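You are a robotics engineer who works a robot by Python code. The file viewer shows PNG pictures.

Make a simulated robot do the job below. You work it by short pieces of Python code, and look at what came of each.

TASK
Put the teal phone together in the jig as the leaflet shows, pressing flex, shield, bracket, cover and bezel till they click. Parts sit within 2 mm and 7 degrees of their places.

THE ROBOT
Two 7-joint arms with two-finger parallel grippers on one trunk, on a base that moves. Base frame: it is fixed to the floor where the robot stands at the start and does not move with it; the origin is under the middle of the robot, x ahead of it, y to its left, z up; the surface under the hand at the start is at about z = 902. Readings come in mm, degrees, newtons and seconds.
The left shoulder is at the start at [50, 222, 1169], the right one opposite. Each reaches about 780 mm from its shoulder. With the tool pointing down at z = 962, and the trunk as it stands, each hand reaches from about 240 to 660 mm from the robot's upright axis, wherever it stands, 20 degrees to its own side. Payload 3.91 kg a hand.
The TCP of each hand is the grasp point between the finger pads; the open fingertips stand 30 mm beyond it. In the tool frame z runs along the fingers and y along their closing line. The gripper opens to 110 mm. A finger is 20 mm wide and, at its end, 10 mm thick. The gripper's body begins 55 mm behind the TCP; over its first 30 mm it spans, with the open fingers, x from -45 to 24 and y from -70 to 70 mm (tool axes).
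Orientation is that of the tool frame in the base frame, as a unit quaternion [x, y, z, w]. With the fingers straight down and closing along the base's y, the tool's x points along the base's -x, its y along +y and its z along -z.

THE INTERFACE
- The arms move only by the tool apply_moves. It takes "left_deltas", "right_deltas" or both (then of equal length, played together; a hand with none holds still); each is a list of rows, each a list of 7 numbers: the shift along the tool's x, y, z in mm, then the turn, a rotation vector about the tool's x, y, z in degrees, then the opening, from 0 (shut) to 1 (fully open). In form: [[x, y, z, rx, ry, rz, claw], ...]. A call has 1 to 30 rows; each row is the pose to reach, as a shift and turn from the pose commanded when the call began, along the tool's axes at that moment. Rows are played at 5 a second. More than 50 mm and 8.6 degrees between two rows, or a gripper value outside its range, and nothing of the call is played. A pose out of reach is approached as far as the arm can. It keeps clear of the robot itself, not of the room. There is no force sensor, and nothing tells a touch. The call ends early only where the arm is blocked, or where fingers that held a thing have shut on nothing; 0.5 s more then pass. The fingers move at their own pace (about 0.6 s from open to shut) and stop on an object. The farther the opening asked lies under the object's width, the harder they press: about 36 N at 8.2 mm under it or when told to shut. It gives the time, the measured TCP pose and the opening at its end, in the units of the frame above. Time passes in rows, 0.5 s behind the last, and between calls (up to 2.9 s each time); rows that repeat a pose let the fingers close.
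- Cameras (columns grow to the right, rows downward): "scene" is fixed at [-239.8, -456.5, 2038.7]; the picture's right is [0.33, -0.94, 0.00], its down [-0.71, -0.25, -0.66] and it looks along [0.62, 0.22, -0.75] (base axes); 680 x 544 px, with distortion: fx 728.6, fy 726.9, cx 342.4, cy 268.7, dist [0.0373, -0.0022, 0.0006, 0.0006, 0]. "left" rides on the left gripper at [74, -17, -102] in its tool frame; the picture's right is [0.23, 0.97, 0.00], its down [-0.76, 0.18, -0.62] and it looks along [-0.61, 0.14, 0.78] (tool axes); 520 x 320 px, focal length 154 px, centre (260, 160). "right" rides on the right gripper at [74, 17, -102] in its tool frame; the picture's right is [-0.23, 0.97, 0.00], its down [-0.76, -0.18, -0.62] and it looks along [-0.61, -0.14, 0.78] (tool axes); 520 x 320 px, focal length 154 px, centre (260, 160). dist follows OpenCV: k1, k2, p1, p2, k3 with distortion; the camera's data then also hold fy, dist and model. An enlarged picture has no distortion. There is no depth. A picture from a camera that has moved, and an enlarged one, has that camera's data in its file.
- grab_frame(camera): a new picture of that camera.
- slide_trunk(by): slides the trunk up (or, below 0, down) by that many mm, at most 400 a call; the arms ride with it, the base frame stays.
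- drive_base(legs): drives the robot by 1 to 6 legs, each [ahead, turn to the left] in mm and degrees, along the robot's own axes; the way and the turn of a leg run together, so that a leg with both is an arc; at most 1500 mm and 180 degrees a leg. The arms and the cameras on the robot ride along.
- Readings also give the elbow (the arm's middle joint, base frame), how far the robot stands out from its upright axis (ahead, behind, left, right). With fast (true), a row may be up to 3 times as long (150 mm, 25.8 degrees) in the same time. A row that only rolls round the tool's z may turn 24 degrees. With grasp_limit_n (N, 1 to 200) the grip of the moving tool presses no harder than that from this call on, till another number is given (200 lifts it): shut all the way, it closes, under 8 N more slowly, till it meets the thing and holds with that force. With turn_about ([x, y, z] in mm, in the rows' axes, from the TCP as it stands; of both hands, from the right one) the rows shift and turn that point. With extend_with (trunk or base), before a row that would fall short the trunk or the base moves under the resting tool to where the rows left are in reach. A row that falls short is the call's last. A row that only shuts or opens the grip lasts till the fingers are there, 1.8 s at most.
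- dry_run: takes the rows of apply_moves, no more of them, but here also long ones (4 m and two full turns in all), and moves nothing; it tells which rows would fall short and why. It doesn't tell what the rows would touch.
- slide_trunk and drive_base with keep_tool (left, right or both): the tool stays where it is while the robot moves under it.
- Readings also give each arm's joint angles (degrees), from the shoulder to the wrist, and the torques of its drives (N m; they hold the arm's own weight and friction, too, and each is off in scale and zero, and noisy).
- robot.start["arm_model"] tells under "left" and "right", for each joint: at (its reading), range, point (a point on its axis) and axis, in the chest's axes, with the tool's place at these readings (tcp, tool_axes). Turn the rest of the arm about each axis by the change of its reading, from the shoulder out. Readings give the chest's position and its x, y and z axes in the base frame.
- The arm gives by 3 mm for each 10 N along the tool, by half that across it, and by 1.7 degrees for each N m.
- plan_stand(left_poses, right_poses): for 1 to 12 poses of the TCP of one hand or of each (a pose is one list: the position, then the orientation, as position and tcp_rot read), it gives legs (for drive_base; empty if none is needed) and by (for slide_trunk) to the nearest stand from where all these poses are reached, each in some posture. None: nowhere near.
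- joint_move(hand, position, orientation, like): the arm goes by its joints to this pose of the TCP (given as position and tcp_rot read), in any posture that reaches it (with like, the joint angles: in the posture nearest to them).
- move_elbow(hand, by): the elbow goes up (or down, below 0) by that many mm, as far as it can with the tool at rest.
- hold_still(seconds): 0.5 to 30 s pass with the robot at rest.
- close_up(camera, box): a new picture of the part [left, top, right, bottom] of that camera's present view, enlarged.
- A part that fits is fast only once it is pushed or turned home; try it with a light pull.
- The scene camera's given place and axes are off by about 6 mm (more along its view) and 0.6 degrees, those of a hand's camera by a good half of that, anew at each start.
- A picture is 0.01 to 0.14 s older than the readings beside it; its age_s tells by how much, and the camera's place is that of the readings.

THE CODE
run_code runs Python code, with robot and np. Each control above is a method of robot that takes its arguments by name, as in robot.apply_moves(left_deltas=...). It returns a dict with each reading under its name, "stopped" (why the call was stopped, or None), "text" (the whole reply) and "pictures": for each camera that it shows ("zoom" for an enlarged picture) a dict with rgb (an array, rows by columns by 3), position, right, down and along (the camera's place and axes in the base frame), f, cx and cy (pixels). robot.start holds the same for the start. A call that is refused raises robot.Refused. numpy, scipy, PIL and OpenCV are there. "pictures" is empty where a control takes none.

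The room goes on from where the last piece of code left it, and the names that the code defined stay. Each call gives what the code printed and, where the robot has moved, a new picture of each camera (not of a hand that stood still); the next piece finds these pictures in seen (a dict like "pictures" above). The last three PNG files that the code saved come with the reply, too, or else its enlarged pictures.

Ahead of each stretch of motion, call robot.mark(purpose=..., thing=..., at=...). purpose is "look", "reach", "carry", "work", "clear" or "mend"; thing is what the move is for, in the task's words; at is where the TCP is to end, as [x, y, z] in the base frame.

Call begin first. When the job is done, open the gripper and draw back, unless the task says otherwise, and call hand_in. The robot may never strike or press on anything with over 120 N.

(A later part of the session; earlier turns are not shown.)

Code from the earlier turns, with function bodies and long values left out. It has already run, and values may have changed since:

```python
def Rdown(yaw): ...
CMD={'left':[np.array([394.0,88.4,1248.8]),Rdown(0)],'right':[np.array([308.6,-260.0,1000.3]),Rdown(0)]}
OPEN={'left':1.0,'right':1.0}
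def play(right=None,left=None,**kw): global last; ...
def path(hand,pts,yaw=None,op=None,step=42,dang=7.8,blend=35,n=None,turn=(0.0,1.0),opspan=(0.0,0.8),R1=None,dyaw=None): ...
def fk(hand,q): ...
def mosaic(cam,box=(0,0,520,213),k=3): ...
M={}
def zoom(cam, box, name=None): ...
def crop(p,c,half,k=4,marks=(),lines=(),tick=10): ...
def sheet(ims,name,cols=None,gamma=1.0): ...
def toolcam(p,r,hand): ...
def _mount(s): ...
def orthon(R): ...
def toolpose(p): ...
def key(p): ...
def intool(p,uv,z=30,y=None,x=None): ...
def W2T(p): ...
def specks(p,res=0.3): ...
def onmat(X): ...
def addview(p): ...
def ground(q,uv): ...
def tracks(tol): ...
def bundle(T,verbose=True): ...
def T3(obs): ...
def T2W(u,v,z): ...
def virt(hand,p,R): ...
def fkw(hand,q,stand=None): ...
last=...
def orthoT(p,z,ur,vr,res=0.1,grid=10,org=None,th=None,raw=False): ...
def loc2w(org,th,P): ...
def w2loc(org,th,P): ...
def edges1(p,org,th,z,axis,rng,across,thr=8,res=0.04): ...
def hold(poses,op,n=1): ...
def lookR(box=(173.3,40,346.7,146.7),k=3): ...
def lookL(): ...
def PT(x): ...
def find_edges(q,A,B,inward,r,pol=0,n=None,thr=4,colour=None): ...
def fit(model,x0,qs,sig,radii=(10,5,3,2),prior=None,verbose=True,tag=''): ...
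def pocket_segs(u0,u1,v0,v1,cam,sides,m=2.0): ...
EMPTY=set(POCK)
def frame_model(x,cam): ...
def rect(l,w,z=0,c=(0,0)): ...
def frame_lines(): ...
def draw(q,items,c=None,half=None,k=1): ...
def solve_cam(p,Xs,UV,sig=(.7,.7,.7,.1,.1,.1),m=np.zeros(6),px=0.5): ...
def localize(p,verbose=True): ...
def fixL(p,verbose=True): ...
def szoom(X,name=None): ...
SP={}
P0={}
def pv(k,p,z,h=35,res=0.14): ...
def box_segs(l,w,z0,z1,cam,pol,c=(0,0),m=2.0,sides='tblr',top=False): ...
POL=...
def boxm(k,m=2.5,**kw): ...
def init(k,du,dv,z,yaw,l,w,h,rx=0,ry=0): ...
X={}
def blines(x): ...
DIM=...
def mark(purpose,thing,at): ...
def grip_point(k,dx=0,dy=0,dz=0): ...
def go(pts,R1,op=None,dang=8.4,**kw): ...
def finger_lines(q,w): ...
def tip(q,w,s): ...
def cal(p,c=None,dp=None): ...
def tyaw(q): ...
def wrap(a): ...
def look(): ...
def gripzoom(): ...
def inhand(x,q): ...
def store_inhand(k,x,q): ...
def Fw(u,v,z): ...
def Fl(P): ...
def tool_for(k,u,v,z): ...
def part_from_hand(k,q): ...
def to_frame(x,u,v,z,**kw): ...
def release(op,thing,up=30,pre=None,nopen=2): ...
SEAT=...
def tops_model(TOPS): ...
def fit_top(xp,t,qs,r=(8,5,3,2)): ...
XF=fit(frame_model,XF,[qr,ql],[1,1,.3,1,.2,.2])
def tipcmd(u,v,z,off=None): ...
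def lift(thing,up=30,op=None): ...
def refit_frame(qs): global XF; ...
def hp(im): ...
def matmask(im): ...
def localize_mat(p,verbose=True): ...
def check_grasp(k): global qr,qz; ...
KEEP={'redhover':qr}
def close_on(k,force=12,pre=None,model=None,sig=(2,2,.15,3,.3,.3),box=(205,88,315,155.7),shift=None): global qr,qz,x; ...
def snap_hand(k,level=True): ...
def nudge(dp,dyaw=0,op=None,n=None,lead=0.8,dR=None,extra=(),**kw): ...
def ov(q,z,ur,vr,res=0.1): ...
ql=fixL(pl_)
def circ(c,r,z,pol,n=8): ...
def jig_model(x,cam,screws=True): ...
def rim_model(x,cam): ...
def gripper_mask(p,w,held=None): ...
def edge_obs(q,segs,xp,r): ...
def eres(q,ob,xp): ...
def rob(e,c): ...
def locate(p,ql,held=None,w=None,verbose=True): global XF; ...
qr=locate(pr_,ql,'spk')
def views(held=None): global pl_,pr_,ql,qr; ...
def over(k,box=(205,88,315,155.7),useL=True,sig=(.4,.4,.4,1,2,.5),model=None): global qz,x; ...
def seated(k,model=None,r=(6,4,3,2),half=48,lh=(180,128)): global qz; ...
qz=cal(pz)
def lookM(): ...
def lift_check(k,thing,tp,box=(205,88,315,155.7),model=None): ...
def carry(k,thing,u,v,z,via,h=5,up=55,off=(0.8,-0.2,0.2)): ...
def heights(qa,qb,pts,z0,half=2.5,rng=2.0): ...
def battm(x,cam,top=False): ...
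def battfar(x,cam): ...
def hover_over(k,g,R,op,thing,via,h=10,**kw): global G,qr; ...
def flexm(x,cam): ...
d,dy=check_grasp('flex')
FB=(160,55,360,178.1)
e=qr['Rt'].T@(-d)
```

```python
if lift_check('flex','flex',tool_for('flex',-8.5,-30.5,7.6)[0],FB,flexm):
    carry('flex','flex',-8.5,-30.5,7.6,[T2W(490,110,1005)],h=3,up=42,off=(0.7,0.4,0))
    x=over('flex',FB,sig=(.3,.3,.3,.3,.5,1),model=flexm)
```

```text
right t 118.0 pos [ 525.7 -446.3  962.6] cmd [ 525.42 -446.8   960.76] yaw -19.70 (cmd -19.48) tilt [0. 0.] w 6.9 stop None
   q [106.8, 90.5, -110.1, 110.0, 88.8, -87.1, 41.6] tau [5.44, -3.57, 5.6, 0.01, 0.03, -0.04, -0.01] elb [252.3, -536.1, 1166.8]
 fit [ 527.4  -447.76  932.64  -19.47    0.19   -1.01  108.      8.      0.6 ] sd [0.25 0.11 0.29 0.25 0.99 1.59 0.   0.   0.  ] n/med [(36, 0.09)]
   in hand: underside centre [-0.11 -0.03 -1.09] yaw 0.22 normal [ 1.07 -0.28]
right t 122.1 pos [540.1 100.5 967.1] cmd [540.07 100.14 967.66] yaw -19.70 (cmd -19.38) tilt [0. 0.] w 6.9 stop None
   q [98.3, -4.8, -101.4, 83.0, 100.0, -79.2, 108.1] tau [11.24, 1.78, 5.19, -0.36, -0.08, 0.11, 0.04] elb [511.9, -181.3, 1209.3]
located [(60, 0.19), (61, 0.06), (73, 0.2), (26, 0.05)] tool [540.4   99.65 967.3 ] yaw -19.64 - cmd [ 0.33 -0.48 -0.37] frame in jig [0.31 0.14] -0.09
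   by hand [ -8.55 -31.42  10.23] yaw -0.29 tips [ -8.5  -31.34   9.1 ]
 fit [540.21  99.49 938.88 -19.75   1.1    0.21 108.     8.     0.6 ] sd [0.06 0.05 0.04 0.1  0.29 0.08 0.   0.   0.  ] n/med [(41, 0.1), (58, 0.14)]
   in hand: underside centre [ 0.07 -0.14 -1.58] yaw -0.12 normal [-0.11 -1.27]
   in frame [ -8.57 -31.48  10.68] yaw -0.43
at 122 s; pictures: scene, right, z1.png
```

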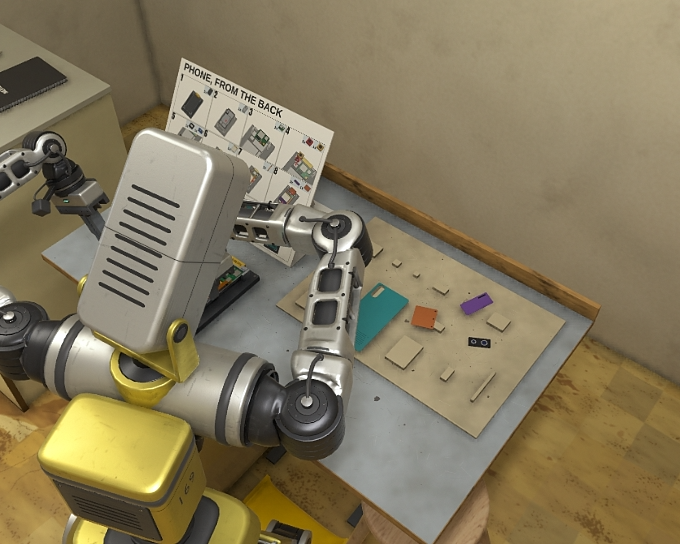

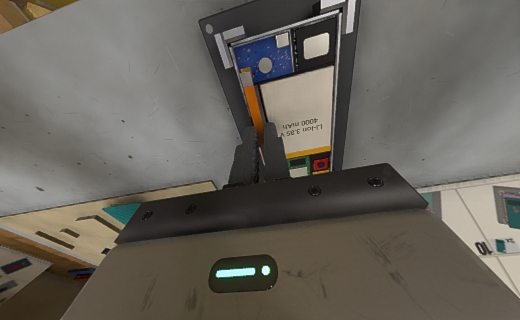

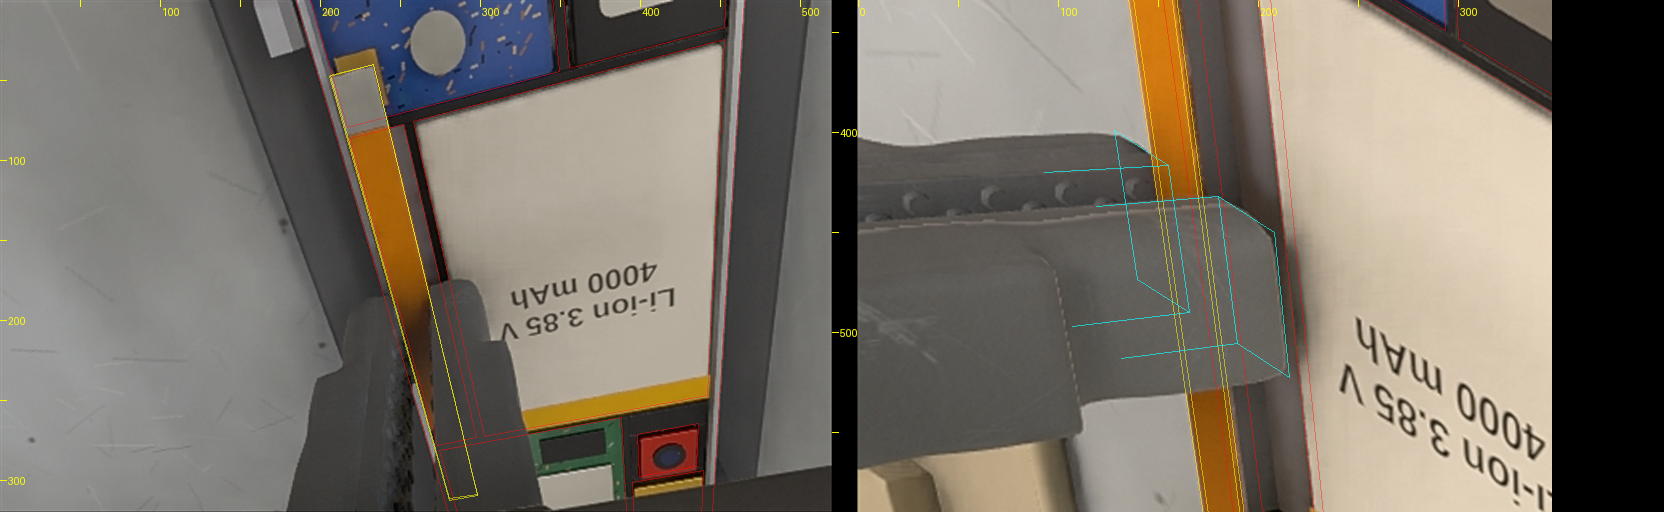

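```python
nudge(T2W(0.1,0.9,-2.6),0.35,n=3,lead=0.66)
x=over('flex',FB,sig=(.3,.3,.3,.3,.5,1),model=flexm); xh=part_from_hand('flex',qz)
e=Fl(xh[:3])[:2]-[-8.5,-30.5]; tz=Fl(qz['tp'])[2]-30; print(e,tz)
if abs(e[0])<0.6 and abs(e[1])<0.5 and tz>6.05:
    release(16,'flex',up=16); EMPTY.discard('chan')
    x=seated('flex',flexm,half=100,lh=(260,260))
```

```text
right t 122.8 pos [540.2  99.4 965.3] cmd [540.46 100.95 965.06] yaw -19.11 (cmd -19.03) tilt [-0.02 -0.11] w 6.9 stop None
   q [98.0, -4.8, -101.6, 82.8, 99.8, -79.0, 107.4] tau [11.3, 1.14, 5.3, -0.56, -0.06, 0.07, 0.04] elb [511.9, -184.0, 1206.3]
located [(57, 0.22), (60, 0.06), (70, 0.22), (24, 0.04)] tool [541.29  99.87 964.99] yaw -19.11 - cmd [ 0.83 -1.09 -0.08] frame in jig [0.31 0.12] -0.10
   by hand [ -7.76 -30.9    7.92] yaw 0.24 tips [ -7.72 -30.83   6.79]
 fit [541.14  99.82 936.74 -18.99   1.13   0.04 108.     8.     0.6 ] sd [0.06 0.06 0.05 0.12 0.3  0.09 0.   0.   0.  ] n/med [(36, 0.1), (58, 0.17)]
   in hand: underside centre [ 0.08 -0.01 -1.75] yaw 0.12 normal [ 0.04 -1.3 ]
   in frame [ -7.8  -30.84   8.54] yaw 0.34
[ 0.74 -0.4 ] 6.7870460282075555
at 123 s; pictures: scene, z1.png
```

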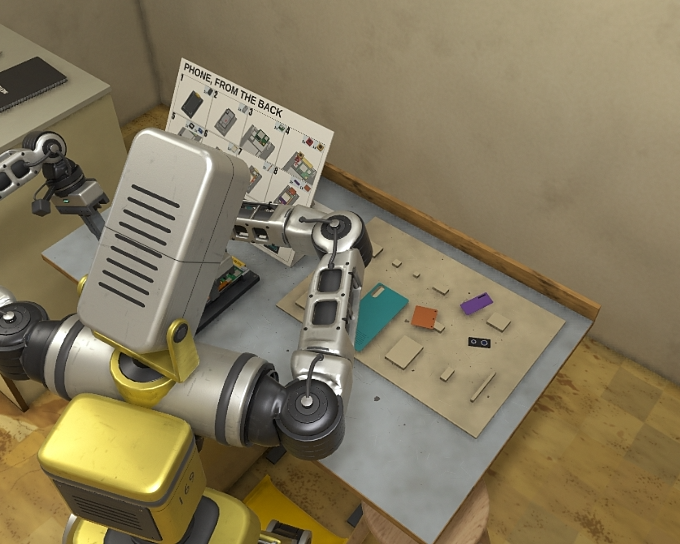

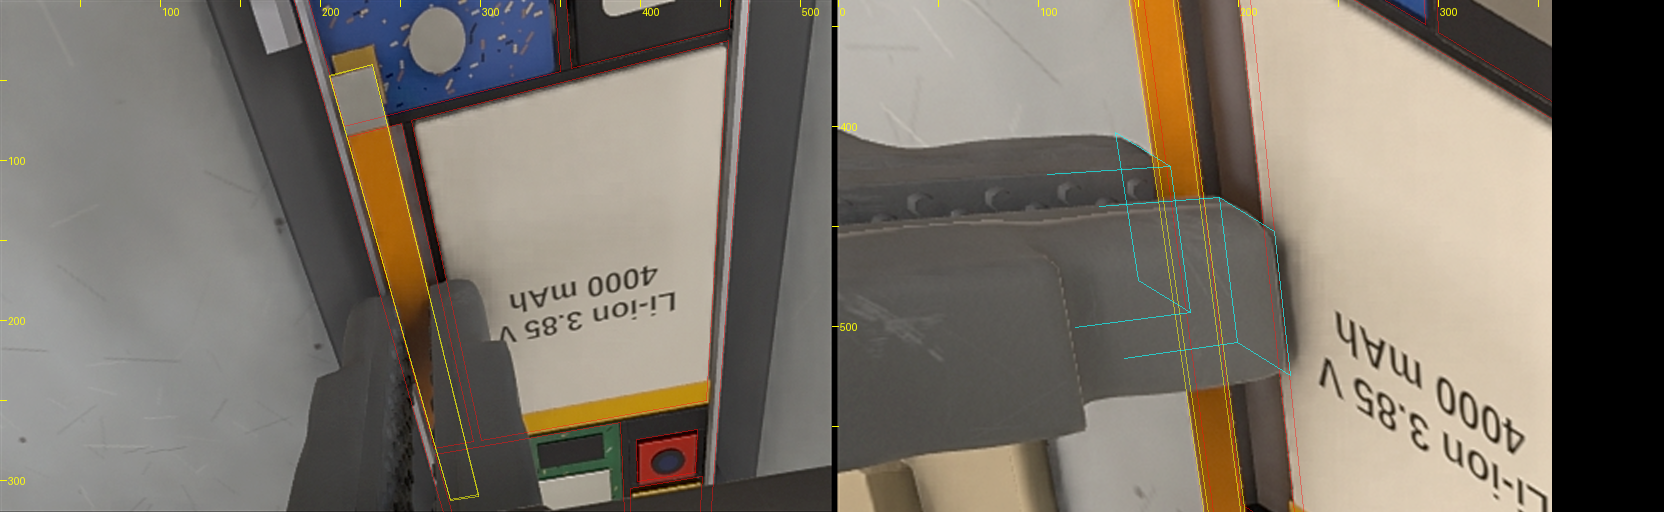

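```python
nudge(T2W(-0.6,0.35,-0.1),n=1)
x=over('flex',FB,sig=(.3,.3,.3,.3,.5,1),model=flexm); xh=part_from_hand('flex',qz)
e=Fl(xh[:3])[:2]-[-8.5,-30.5]; tz=Fl(qz['tp'])[2]-30; print(e,tz)
if abs(e[0])<0.7 and abs(e[1])<0.55 and tz>6.05:
    release(16,'flex',up=16); EMPTY.discard('chan')
    x=seated('flex',flexm,half=100,lh=(260,260))
```

```text
right t 123.2 pos [540.1 101.  965.1] cmd [540.01 101.48 964.96] yaw -19.23 (cmd -19.03) tilt [-0.02 -0.11] w 6.9 stop None
   q [98.0, -5.0, -101.5, 82.7, 99.8, -79.1, 107.5] tau [11.23, 0.68, 5.65, -0.93, 0.0, -0.05, 0.05] elb [513.8, -180.2, 1207.9]
located [(59, 0.21), (60, 0.06), (72, 0.21), (26, 0.05)] tool [540.99 100.29 964.68] yaw -19.13 - cmd [ 0.98 -1.19 -0.29] frame in jig [0.31 0.13] -0.09
   by hand [ -8.19 -30.61   7.61] yaw 0.22 tips [ -8.14 -30.53   6.48]
 fit [540.89 100.32 936.46 -18.9    1.19  -0.04 108.     8.     0.6 ] sd [0.06 0.06 0.05 0.12 0.31 0.09 0.   0.   0.  ] n/med [(36, 0.13), (58, 0.18)]
   in hand: underside centre [ 0.07  0.07 -1.78] yaw 0.23 normal [ 0.11 -1.36]
   in frame [ -8.21 -30.46   8.26] yaw 0.43
[ 0.31 -0.11] 6.4770505633484845
right t 124.8 pos [540.8 101.4 981.4] cmd [540.01 101.48 980.96] yaw -19.11 (cmd -19.03) tilt [-0.02 -0.11] w 15.7 stop None
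   q [99.4, -4.8, -99.9, 82.6, 100.9, -80.8, 107.2] tau [11.55, 1.62, 5.46, -0.69, 0.05, -0.05, 0.04] elb [512.5, -181.3, 1214.6]
located [(62, 0.23), (69, 0.07), (89, 0.16), (24, 0.06)] tool [541.52 101.15 980.49] yaw -19.12 - cmd [ 1.51 -0.34 -0.47] frame in jig [0.3  0.09] -0.12
 fit [542.69 100.24 932.38 -18.9    2.33  -0.08 108.     8.     0.6 ] sd [0.06 0.06 0.05 0.1  0.36 0.08 0.   0.   0.  ] n/med [(44, 0.09), (60, 0.12)]
   in frame [ -6.47 -29.9    4.18] seat (-8.5, -30.5, 2.5) yaw 0.46 tilt [ 2.33 -0.08]
at 125 s; pictures: scene, right, z1.png
```

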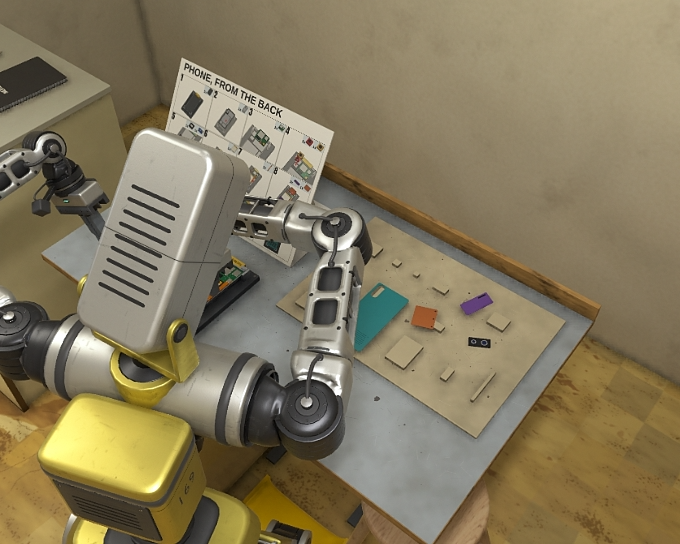

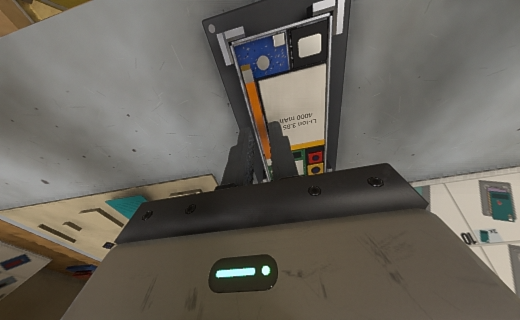

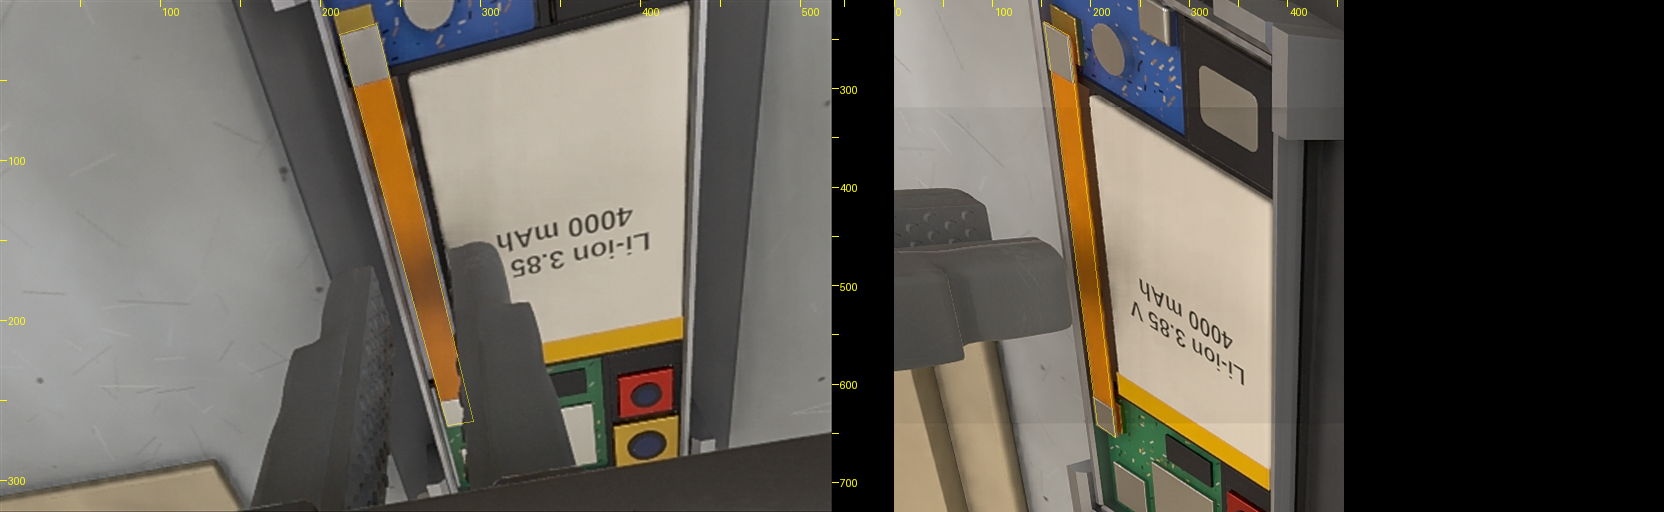

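```python
SEAT['flex']=(-6.5,-30.2,2.5); KEEP['flexpre']=(qr,qz,ql,x.copy())
def force(r,r0):
    q=np.array(r['right_joint angles']); J=np.array([(fkw('right',q+np.eye(7)[i]*0.01)[0]-fkw('right',q)[0])/np.radians(0.01)/1000 for i in range(7)])
    return np.linalg.lstsq(J,np.array(r['right_joint torques'])-np.array(r0['right_joint torques']),rcond=None)[0]
off=np.array([1.0,-0.6,0.0]); R=Rdown(XF[3]); o=16/110
mark('work','flex',tipcmd(-6.5,-42.4,3.5,off))
r0=play(right=[(tipcmd(-7.3,-37,20,off),R,o),(tipcmd(-6.6,-41.5,15,off),R,o),(tipcmd(-6.5,-42.4,10,off),R,o),(tipcmd(-6.5,-42.4,7.5,off),R,o)])
views(); t=Fl(qr['tp']+qr['Rt']@[0,0,30]); print('tips',t)
if abs(t[1]+42.4)<1.6:
    r1=nudge(T2W(0,(-42.4-t[1])*0.7,-1.5-t[2]),n=5,lead=0.3); print('force',force(r1,r0))
    x=seated('flex',flexm,half=100,lh=(260,260)); print('tips',Fl(qr['tp']+qr['Rt']@[0,0,30]))
```

```text
right t 125.9 pos [537.7  89.  965.9] cmd [537.51  89.07 965.7 ] yaw -19.23 (cmd -19.36) tilt [-0.02 -0.11] w 15.7 stop None
   q [99.0, -2.9, -102.2, 85.9, 100.2, -78.3, 108.3] tau [11.21, 0.62, 5.41, -1.05, -0.04, 0.06, -0.04] elb [515.1, -191.5, 1212.8]
located [(49, 0.25), (56, 0.05), (83, 0.17), (24, 0.03)] tool [537.94  89.51 966.27] yaw -19.16 - cmd [0.42 0.44 0.57] frame in jig [0.32 0.09] -0.10
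tips [ -7.47 -41.7    8.07]
right t 127.0 pos [537.9  88.1 961.5] cmd [537.35  88.61 956.13] yaw -19.23 (cmd -19.36) tilt [0.13 0.09] w 15.6 stop None
   q [98.3, -2.7, -102.5, 86.1, 99.4, -77.7, 108.4] tau [6.98, 0.31, 2.13, -0.4, -0.24, 0.53, 0.05] elb [513.4, -192.7, 1208.9]
force [  0.6    1.05 -12.61]
located [(48, 0.2), (53, 0.07), (85, 0.34), (22, 0.04)] tool [538.26  88.45 961.39] yaw -19.13 - cmd [ 0.9  -0.16  5.26] frame in jig [0.31 0.16] -0.08
 fit [542.52 100.54 931.03 -18.73   3.89  -0.06 108.     8.     0.6 ] sd [0.06 0.09 0.07 0.17 0.35 0.11 0.   0.   0.  ] n/med [(30, 0.09), (60, 0.11)]
   in frame [ -6.75 -29.74   2.83] seat (-6.5, -30.2, 2.5) yaw 0.59 tilt [ 3.89 -0.06]
tips [ -6.75 -42.51   3.19]
at 127 s; pictures: scene, right, z1.png
```

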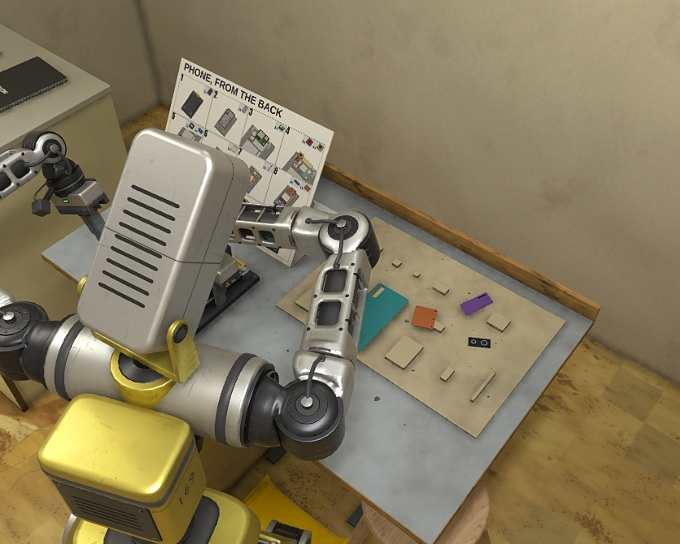

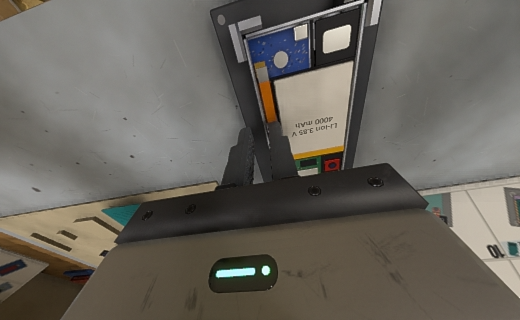

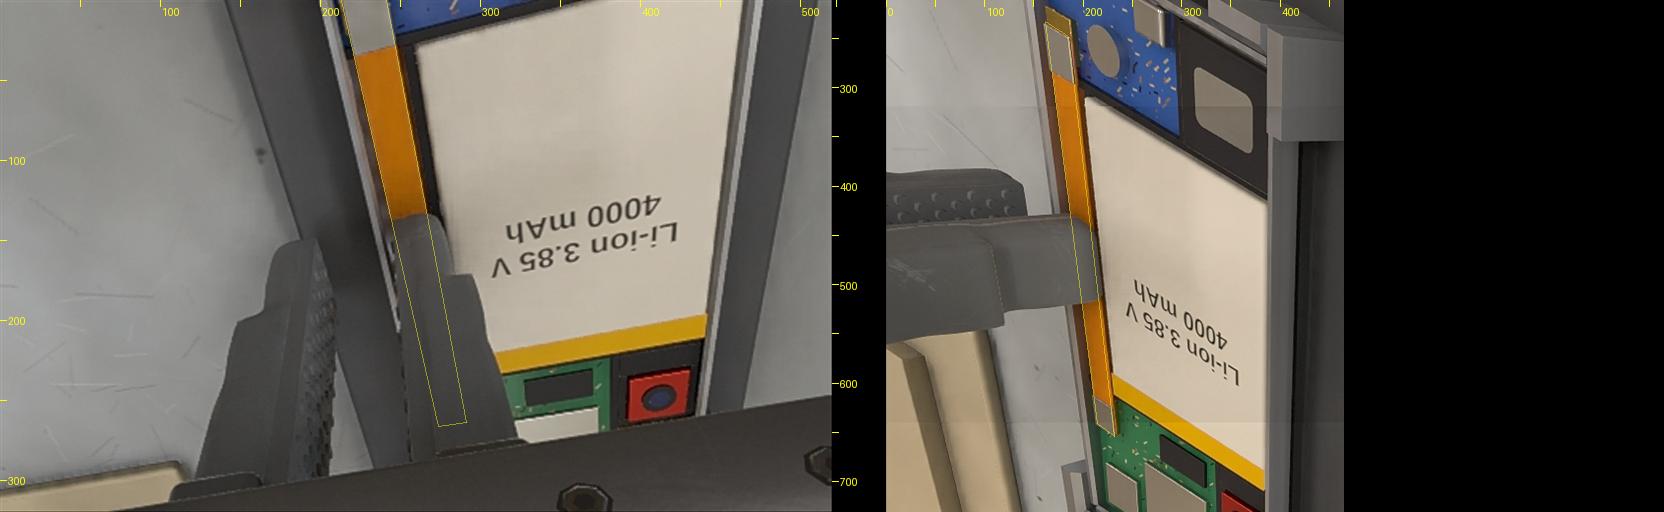

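```python
lift('flex',32)
x=seated('flex',flexm,half=100,lh=(260,260)); KEEP['flexpost']=(qr,qz,ql,x.copy())
sheet([draw(q,[],Fw(u,-30,3),(50,60),5) for u in (-57,42) for q in (KEEP['flexpre'][2],ql)],'z2.png',gamma=0.8)
```

```text
right t 128.0 pos [538.   89.9 989.5] cmd [537.35  88.61 988.13] yaw -19.23 (cmd -19.36) tilt [-0.13 -0.09] w 16.0 stop None
   q [100.6, -2.3, -99.8, 86.0, 101.6, -80.7, 108.0] tau [11.61, 1.58, 5.56, -0.83, 0.01, -0.04, 0.0] elb [515.4, -195.0, 1219.9]
located [(56, 0.25), (59, 0.07), (90, 0.14), (28, 0.04)] tool [538.3   89.21 987.92] yaw -19.14 - cmd [ 0.95  0.6  -0.21] frame in jig [0.3 0.2] -0.10
 fit [543.05  99.64 930.91 -19.45  -0.58  -1.75 108.     8.     0.6 ] sd [0.08 0.12 0.09 0.18 0.89 0.13 0.   0.   0.  ] n/med [(30, 0.23), (37, 0.62)]
   in frame [ -5.93 -30.46   2.71] seat (-6.5, -30.2, 2.5) yaw -0.12 tilt [-0.58 -1.75]
at 128 s; pictures: scene, right, z1.png, z2.png
```

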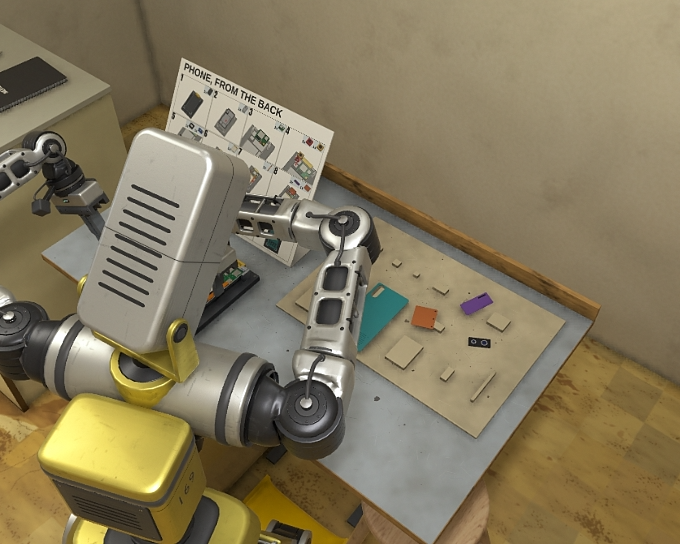

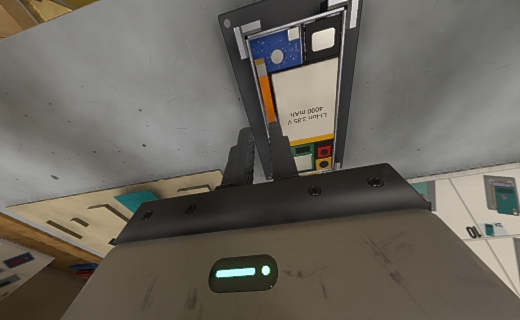

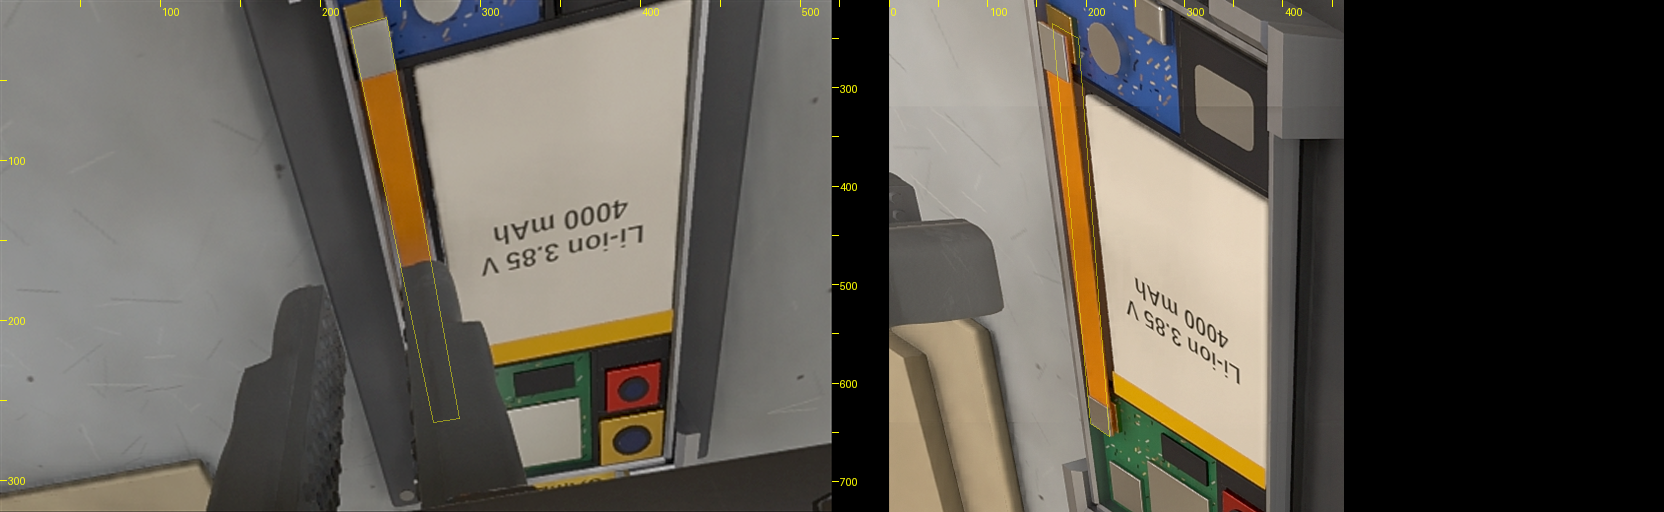

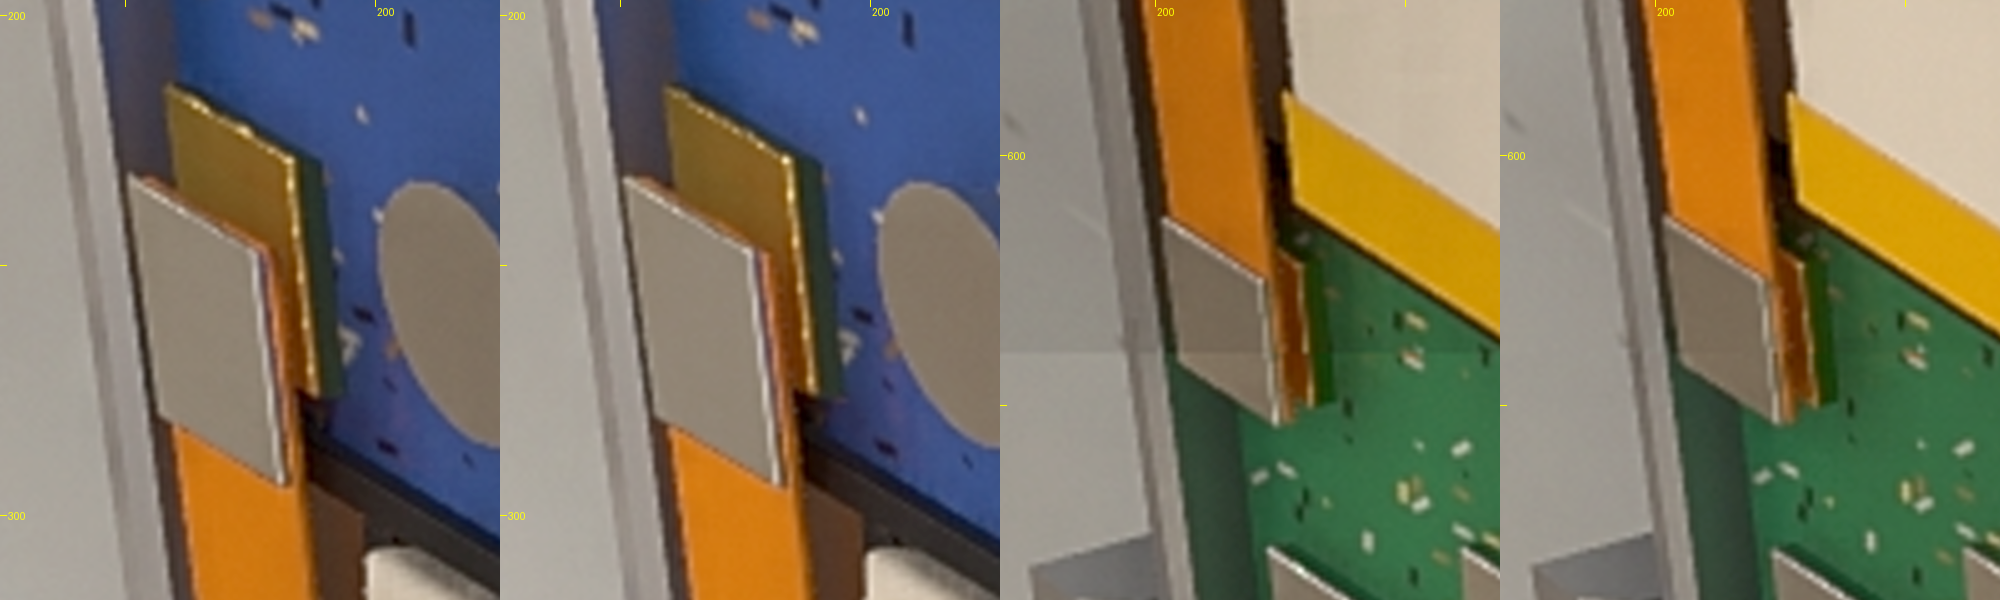

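```python
def tips(): return Fl(qr['tp']+qr['Rt']@[0,0,30])
def press_at(thing,u,v,ztop,depth,op=None,R=None,off=np.array([0.8,-0.1,0.2]),tol=1.6,clear=4.0,purpose='work'):
    global r0,r1
    R=R or CMD['right'][1]; mark(purpose,thing,tipcmd(u,v,ztop,off)); p=CMD['right'][0]; e=tipcmd(u,v,ztop+clear,off); via=[]
    if p[2]<e[2]+8: via=[np.r_[p[:2],e[2]+12]]
    pr=path('right',via+[e+[0,0,12],e+[0,0,1.5]],R1=R,op=op,step=22,blend=12,dang=8.4,opspan=(0,0.5)); pr+=[(e,R,pr[-1][2])]
    r0=play(right=pr); views(); t=tips(); print('tips',t)
    if np.abs(t[:2]-[u,v]).max()>tol: print('off target, not pressed'); return False
    r1=nudge(T2W((u-t[0])*0.5,(v-t[1])*0.7,ztop-depth-t[2]),n=5,lead=0.3,extra=[OPEN['right']*110]); print('force',force(r1,r0))
    views(); print('tips',tips()); return True
if press_at('flex',42,-42.4,3.8,8):
    KEEP['p1']=ql
    sheet([draw(q,[],Fw(u,-30,3),(50,60),5) for u in (-57,42) for q in (KEEP['flexpre'][2],ql)],'z2.png',gamma=0.8)
```

```text
right t 129.7 pos [582.4  72.  965.5] cmd [583.52  72.61 965.8 ] yaw -19.23 (cmd -19.36) tilt [-0.13 -0.09] w 16.0 stop None
   q [98.0, -0.7, -102.7, 79.0, 100.6, -79.2, 99.4] tau [12.07, 0.96, 5.29, -1.11, -0.06, 0.1, -0.02] elb [515.2, -203.3, 1205.6]
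located [(48, 0.07), (53, 0.08), (88, 0.16), (18, 0.06)] tool [583.75  72.34 965.52] yaw -19.15 - cmd [ 0.22 -0.26 -0.28] frame in jig [0.34 0.18] -0.13
tips [ 41.44 -42.79   7.32]
right t 130.9 pos [584.4  72.2 962.2] cmd [583.88  72.77 954.28] yaw -19.11 (cmd -19.36) tilt [0.04 0.23] w 15.3 stop None
   q [97.3, -0.8, -102.8, 78.6, 100.0, -78.7, 99.2] tau [6.25, -0.81, 1.44, -0.46, -0.29, 0.64, 0.0] elb [516.8, -200.5, 1204.2]
force [  0.91   3.81 -16.26]
located [(49, 0.09), (53, 0.11), (87, 0.39), (18, 0.08)] tool [585.26  72.95 961.28] yaw -19.14 - cmd [1.38 0.18 7.  ] frame in jig [0.34 0.39] -0.11
tips [ 42.64 -41.67   3.08]
at 132 s; pictures: scene, right, z2.png
```

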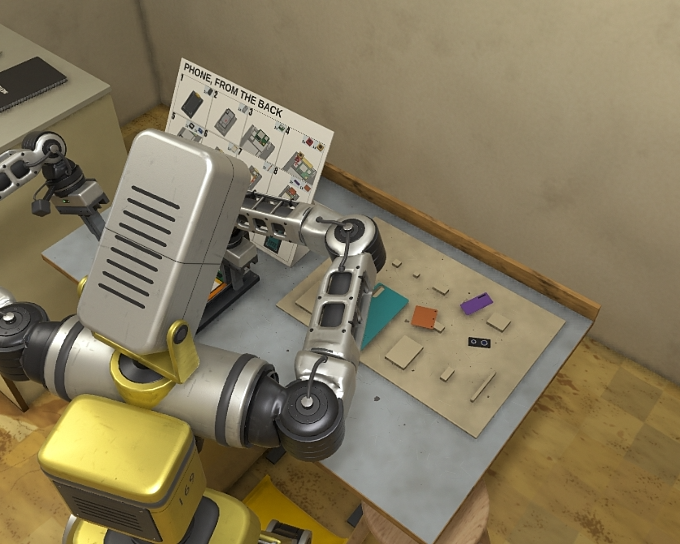

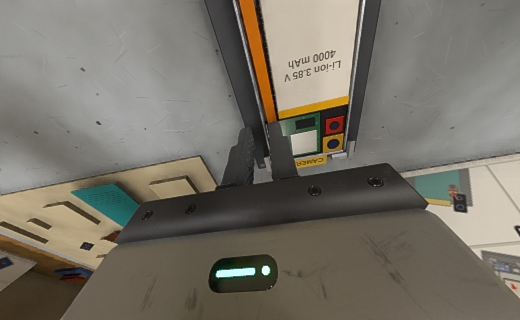

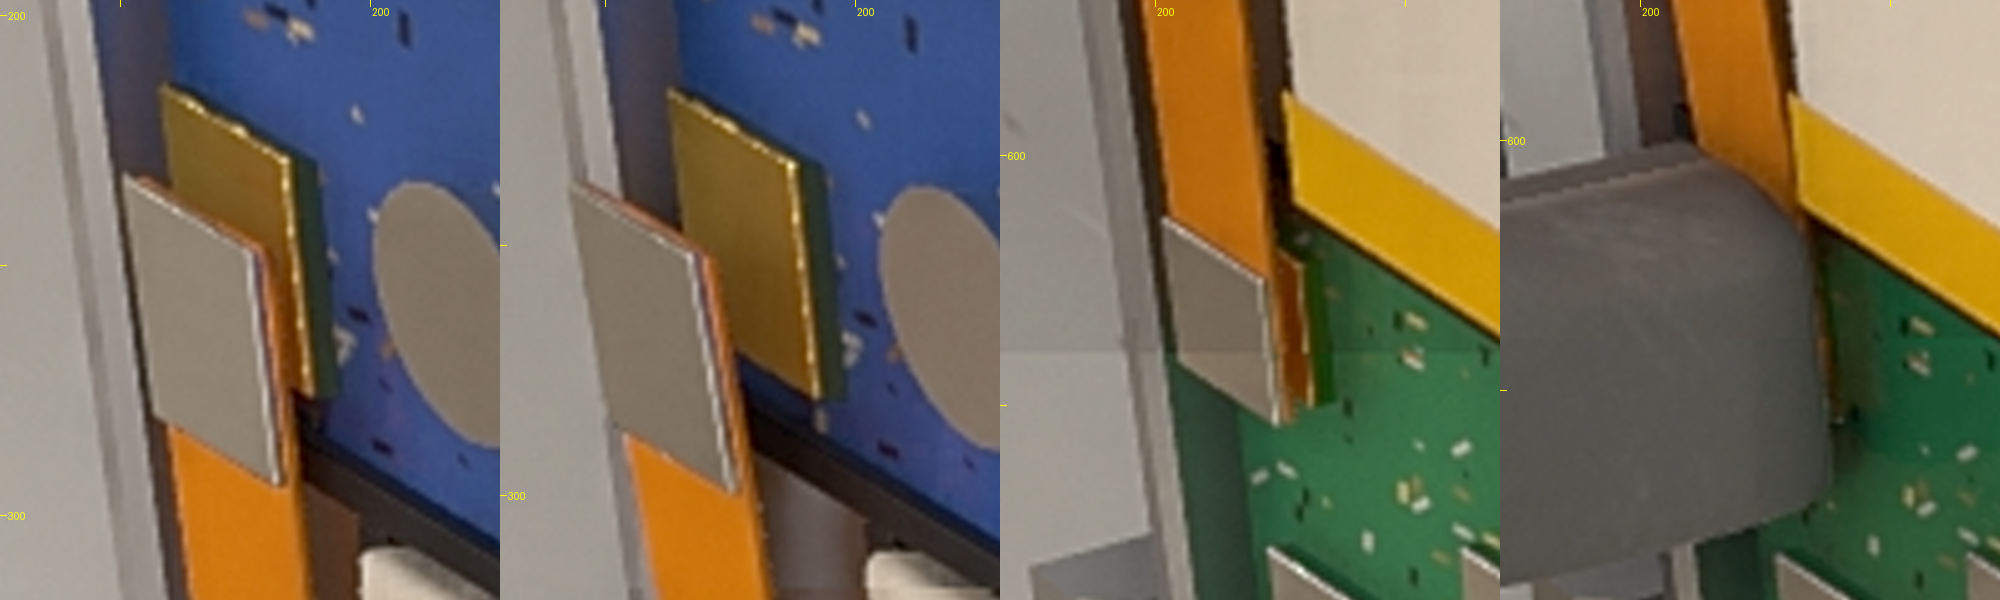

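```python
def approach(thing,u,v,z,op=None,R=None,off=np.array([0.8,-0.1,0.2]),purpose='work',ztop=None):
    R=R or CMD['right'][1]; mark(purpose,thing,tipcmd(u,v,z if ztop is None else ztop,off)); p=CMD['right'][0]; e=tipcmd(u,v,z,off); via=[]
    if p[2]<e[2]+8: via=[np.r_[p[:2],e[2]+12]]
    pr=path('right',via+[e+[0,0,12],e+[0,0,1.5]],R1=R,op=op,step=18,blend=10,dang=8.4,opspan=(0.2,0.6) if via else (0,0.5)); pr+=[(e,R,pr[-1][2])]
    r=play(right=pr); views(); print('tips',tips()); return r
def flexsheet(*qs): sheet([draw(q,[],Fw(u,-30,3),(50,60),4) for u in (-57,42) for q in qs],'z2.png',gamma=0.8)
r0=approach('flex',-6.5,-42.6,9.5,ztop=3.2)
flexsheet(KEEP['flexpre'][2],ql)
```

```text
right t 133.4 pos [538.8  89.5 966.4] cmd [537.79  88.64 967.5 ] yaw -19.11 (cmd -19.36) tilt [-0.13 -0.09] w 16.1 stop None
   q [99.2, -2.8, -102.1, 85.8, 100.4, -78.4, 108.1] tau [11.14, 0.76, 5.32, -0.96, -0.04, 0.02, -0.04] elb [514.6, -191.2, 1210.9]
located [(48, 0.26), (56, 0.05), (86, 0.13), (24, 0.04)] tool [538.98  88.57 967.15] yaw -19.15 - cmd [ 1.19 -0.07 -0.35] frame in jig [0.29 0.44] -0.02
tips [ -6.2  -42.58   8.95]
at 133 s; pictures: scene, right, z2.png
```

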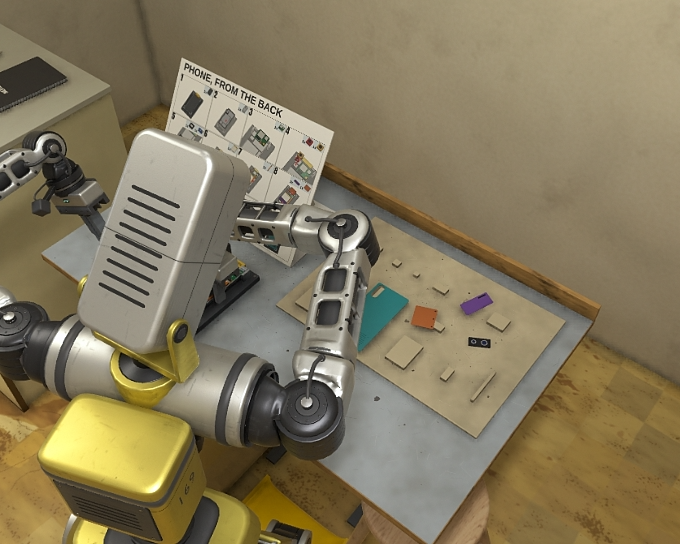

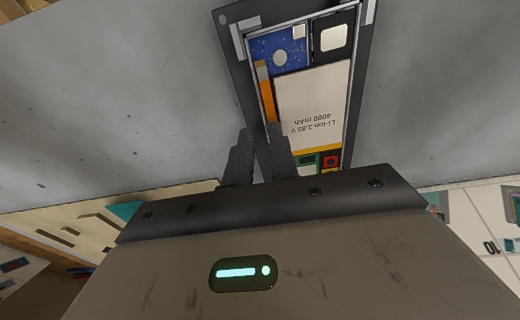

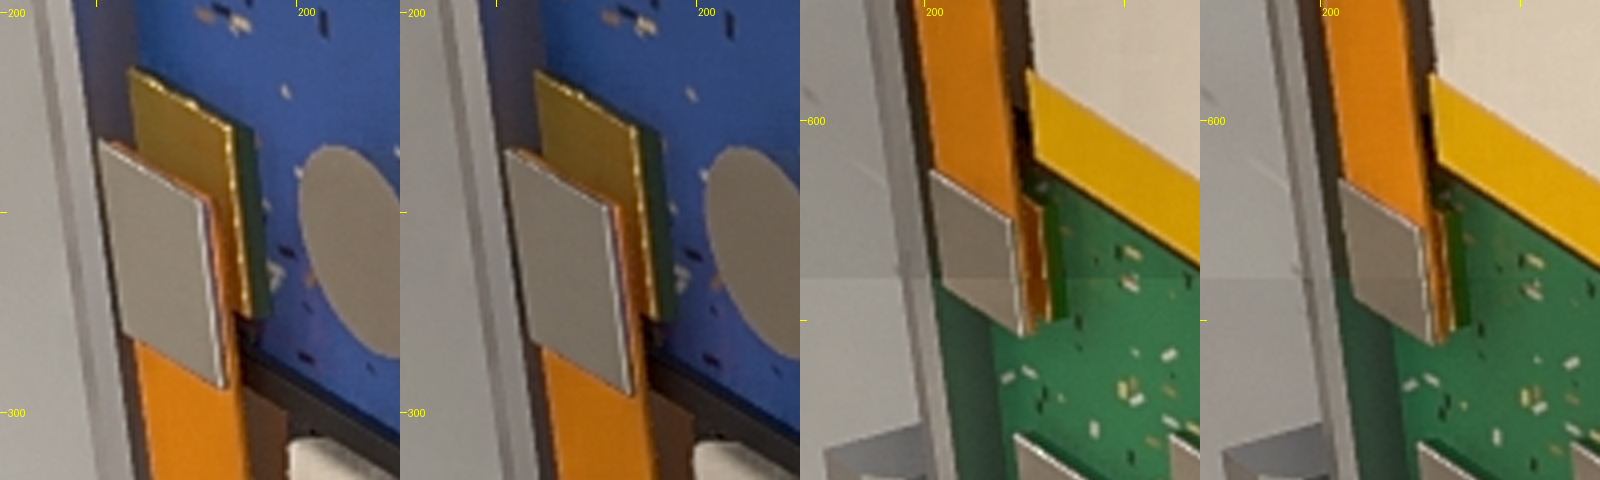

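```python
def flexfit(z0):
    pz=zoom('right',[170,50,370,173.1]); pz['mask']=gripper_mask(pz,last['right_gripper_width'])
    x=fit(flexm,[*Fw(-6.5,-29.9,z0),XF[3]+0.3,0,0,*DIM['flex']],[cal(pz),ql],[1,1,1.5,2,2,2,0,0,0],(8,5,3,2)); print('   flex',Fl(x[:3]),wrap(x[3]-XF[3]),x[4:6]); return x
flexfit(4.0); KEEP['p2']=ql
def push(depth_to,u=None,v=None,n=6,hold=2):
    global r1
    t=tips(); du=0 if u is None else (u-t[0])*0.5; dv=0 if v is None else (v-t[1])*0.7
    r1=nudge(T2W(du,dv,depth_to-t[2]),n=n,lead=0.3,extra=[OPEN['right']*110]*hold); print('force',force(r1,r0)); views(); print('tips',tips())
push(-8,-6.5,-42.6); flexfit(2.8); KEEP['p3']=ql
flexsheet(KEEP['p2'],ql)
```

```text
fit [543.14 100.93 932.4  -18.29   2.11  -0.14 108.     8.     0.6 ] sd [0.06 0.09 0.06 0.17 0.34 0.11 0.   0.   0.  ] n/med [(30, 0.08), (60, 0.09)]
   flex [ -6.3  -29.44   4.2 ] 0.9748550277818993 [ 2.11 -0.14]
right t 135.1 pos [537.8  88.9 961.7] cmd [537.64  88.68 950.55] yaw -19.23 (cmd -19.36) tilt [0.34 0.64] w 15.3 stop None
   q [98.3, -2.4, -102.4, 86.4, 99.1, -77.2, 108.5] tau [4.37, -0.06, -0.99, 0.44, -0.03, 0.19, 0.03] elb [514.5, -192.7, 1208.7]
force [ -0.38  -0.44 -20.58]
located [(48, 0.24), (53, 0.08), (88, 0.4), (22, 0.06)] tool [538.65  88.67 960.93] yaw -19.16 - cmd [ 1.01 -0.01 10.38] frame in jig [0.28 0.47] 0.01
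tips [ -6.45 -42.15   2.73]
 fit [543.04 100.96 930.98 -18.28   3.84   0.01 108.     8.     0.6 ] sd [0.06 0.09 0.07 0.17 0.35 0.11 0.   0.   0.  ] n/med [(30, 0.07), (60, 0.11)]
   flex [ -6.42 -29.48   2.78] 0.9529499956248912 [3.84 0.01]
at 135 s; pictures: scene, right, z2.png
```

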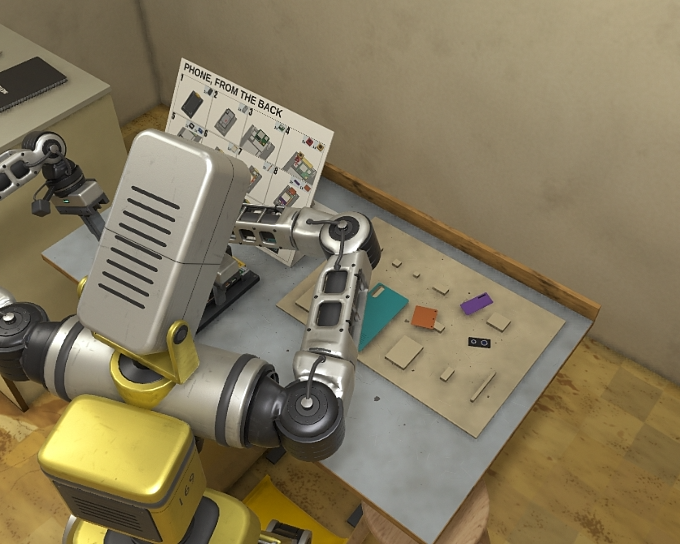

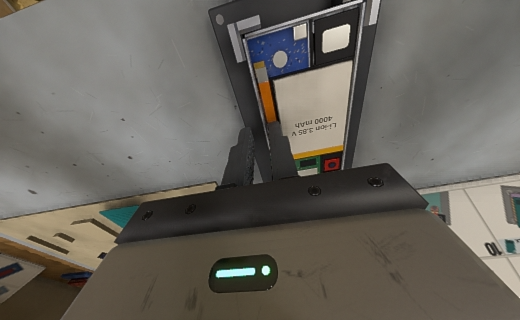

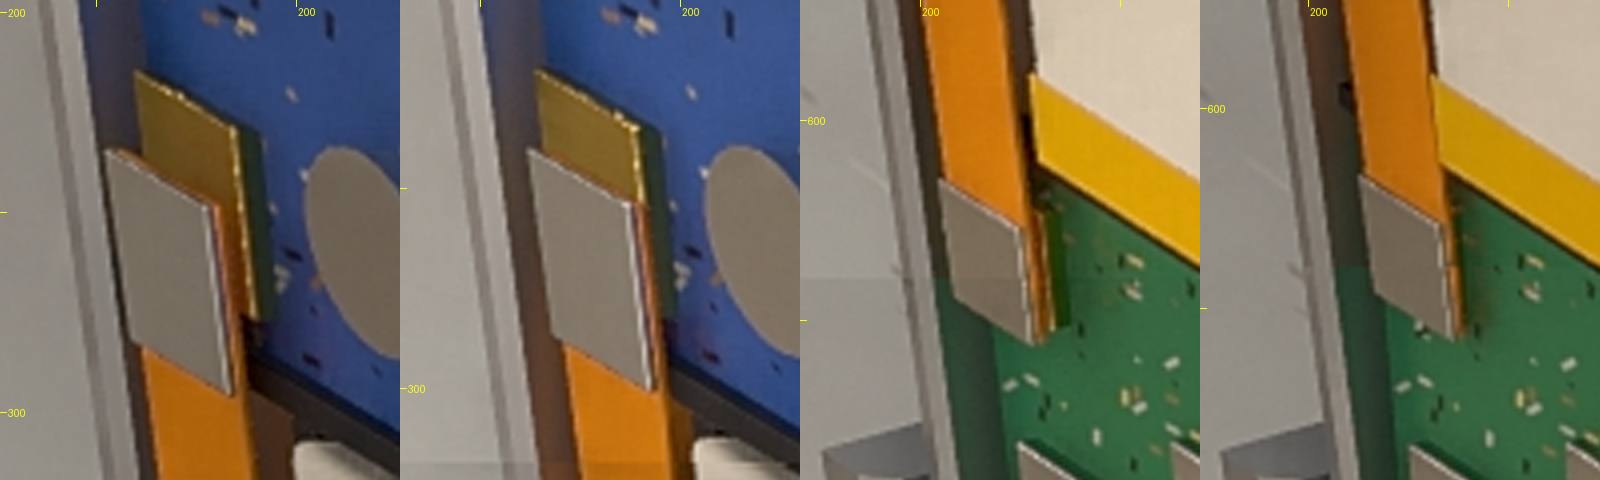

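```python
LP={'rgb':np.ascontiguousarray(M['r3']['rgb'][700:1010,2300:2600][::-1,::-1])}
sheet([crop(LP,(165,150),(125,145),6,tick=5)],'z1.png')
```

```text
at 135 s; pictures: z1.png
```

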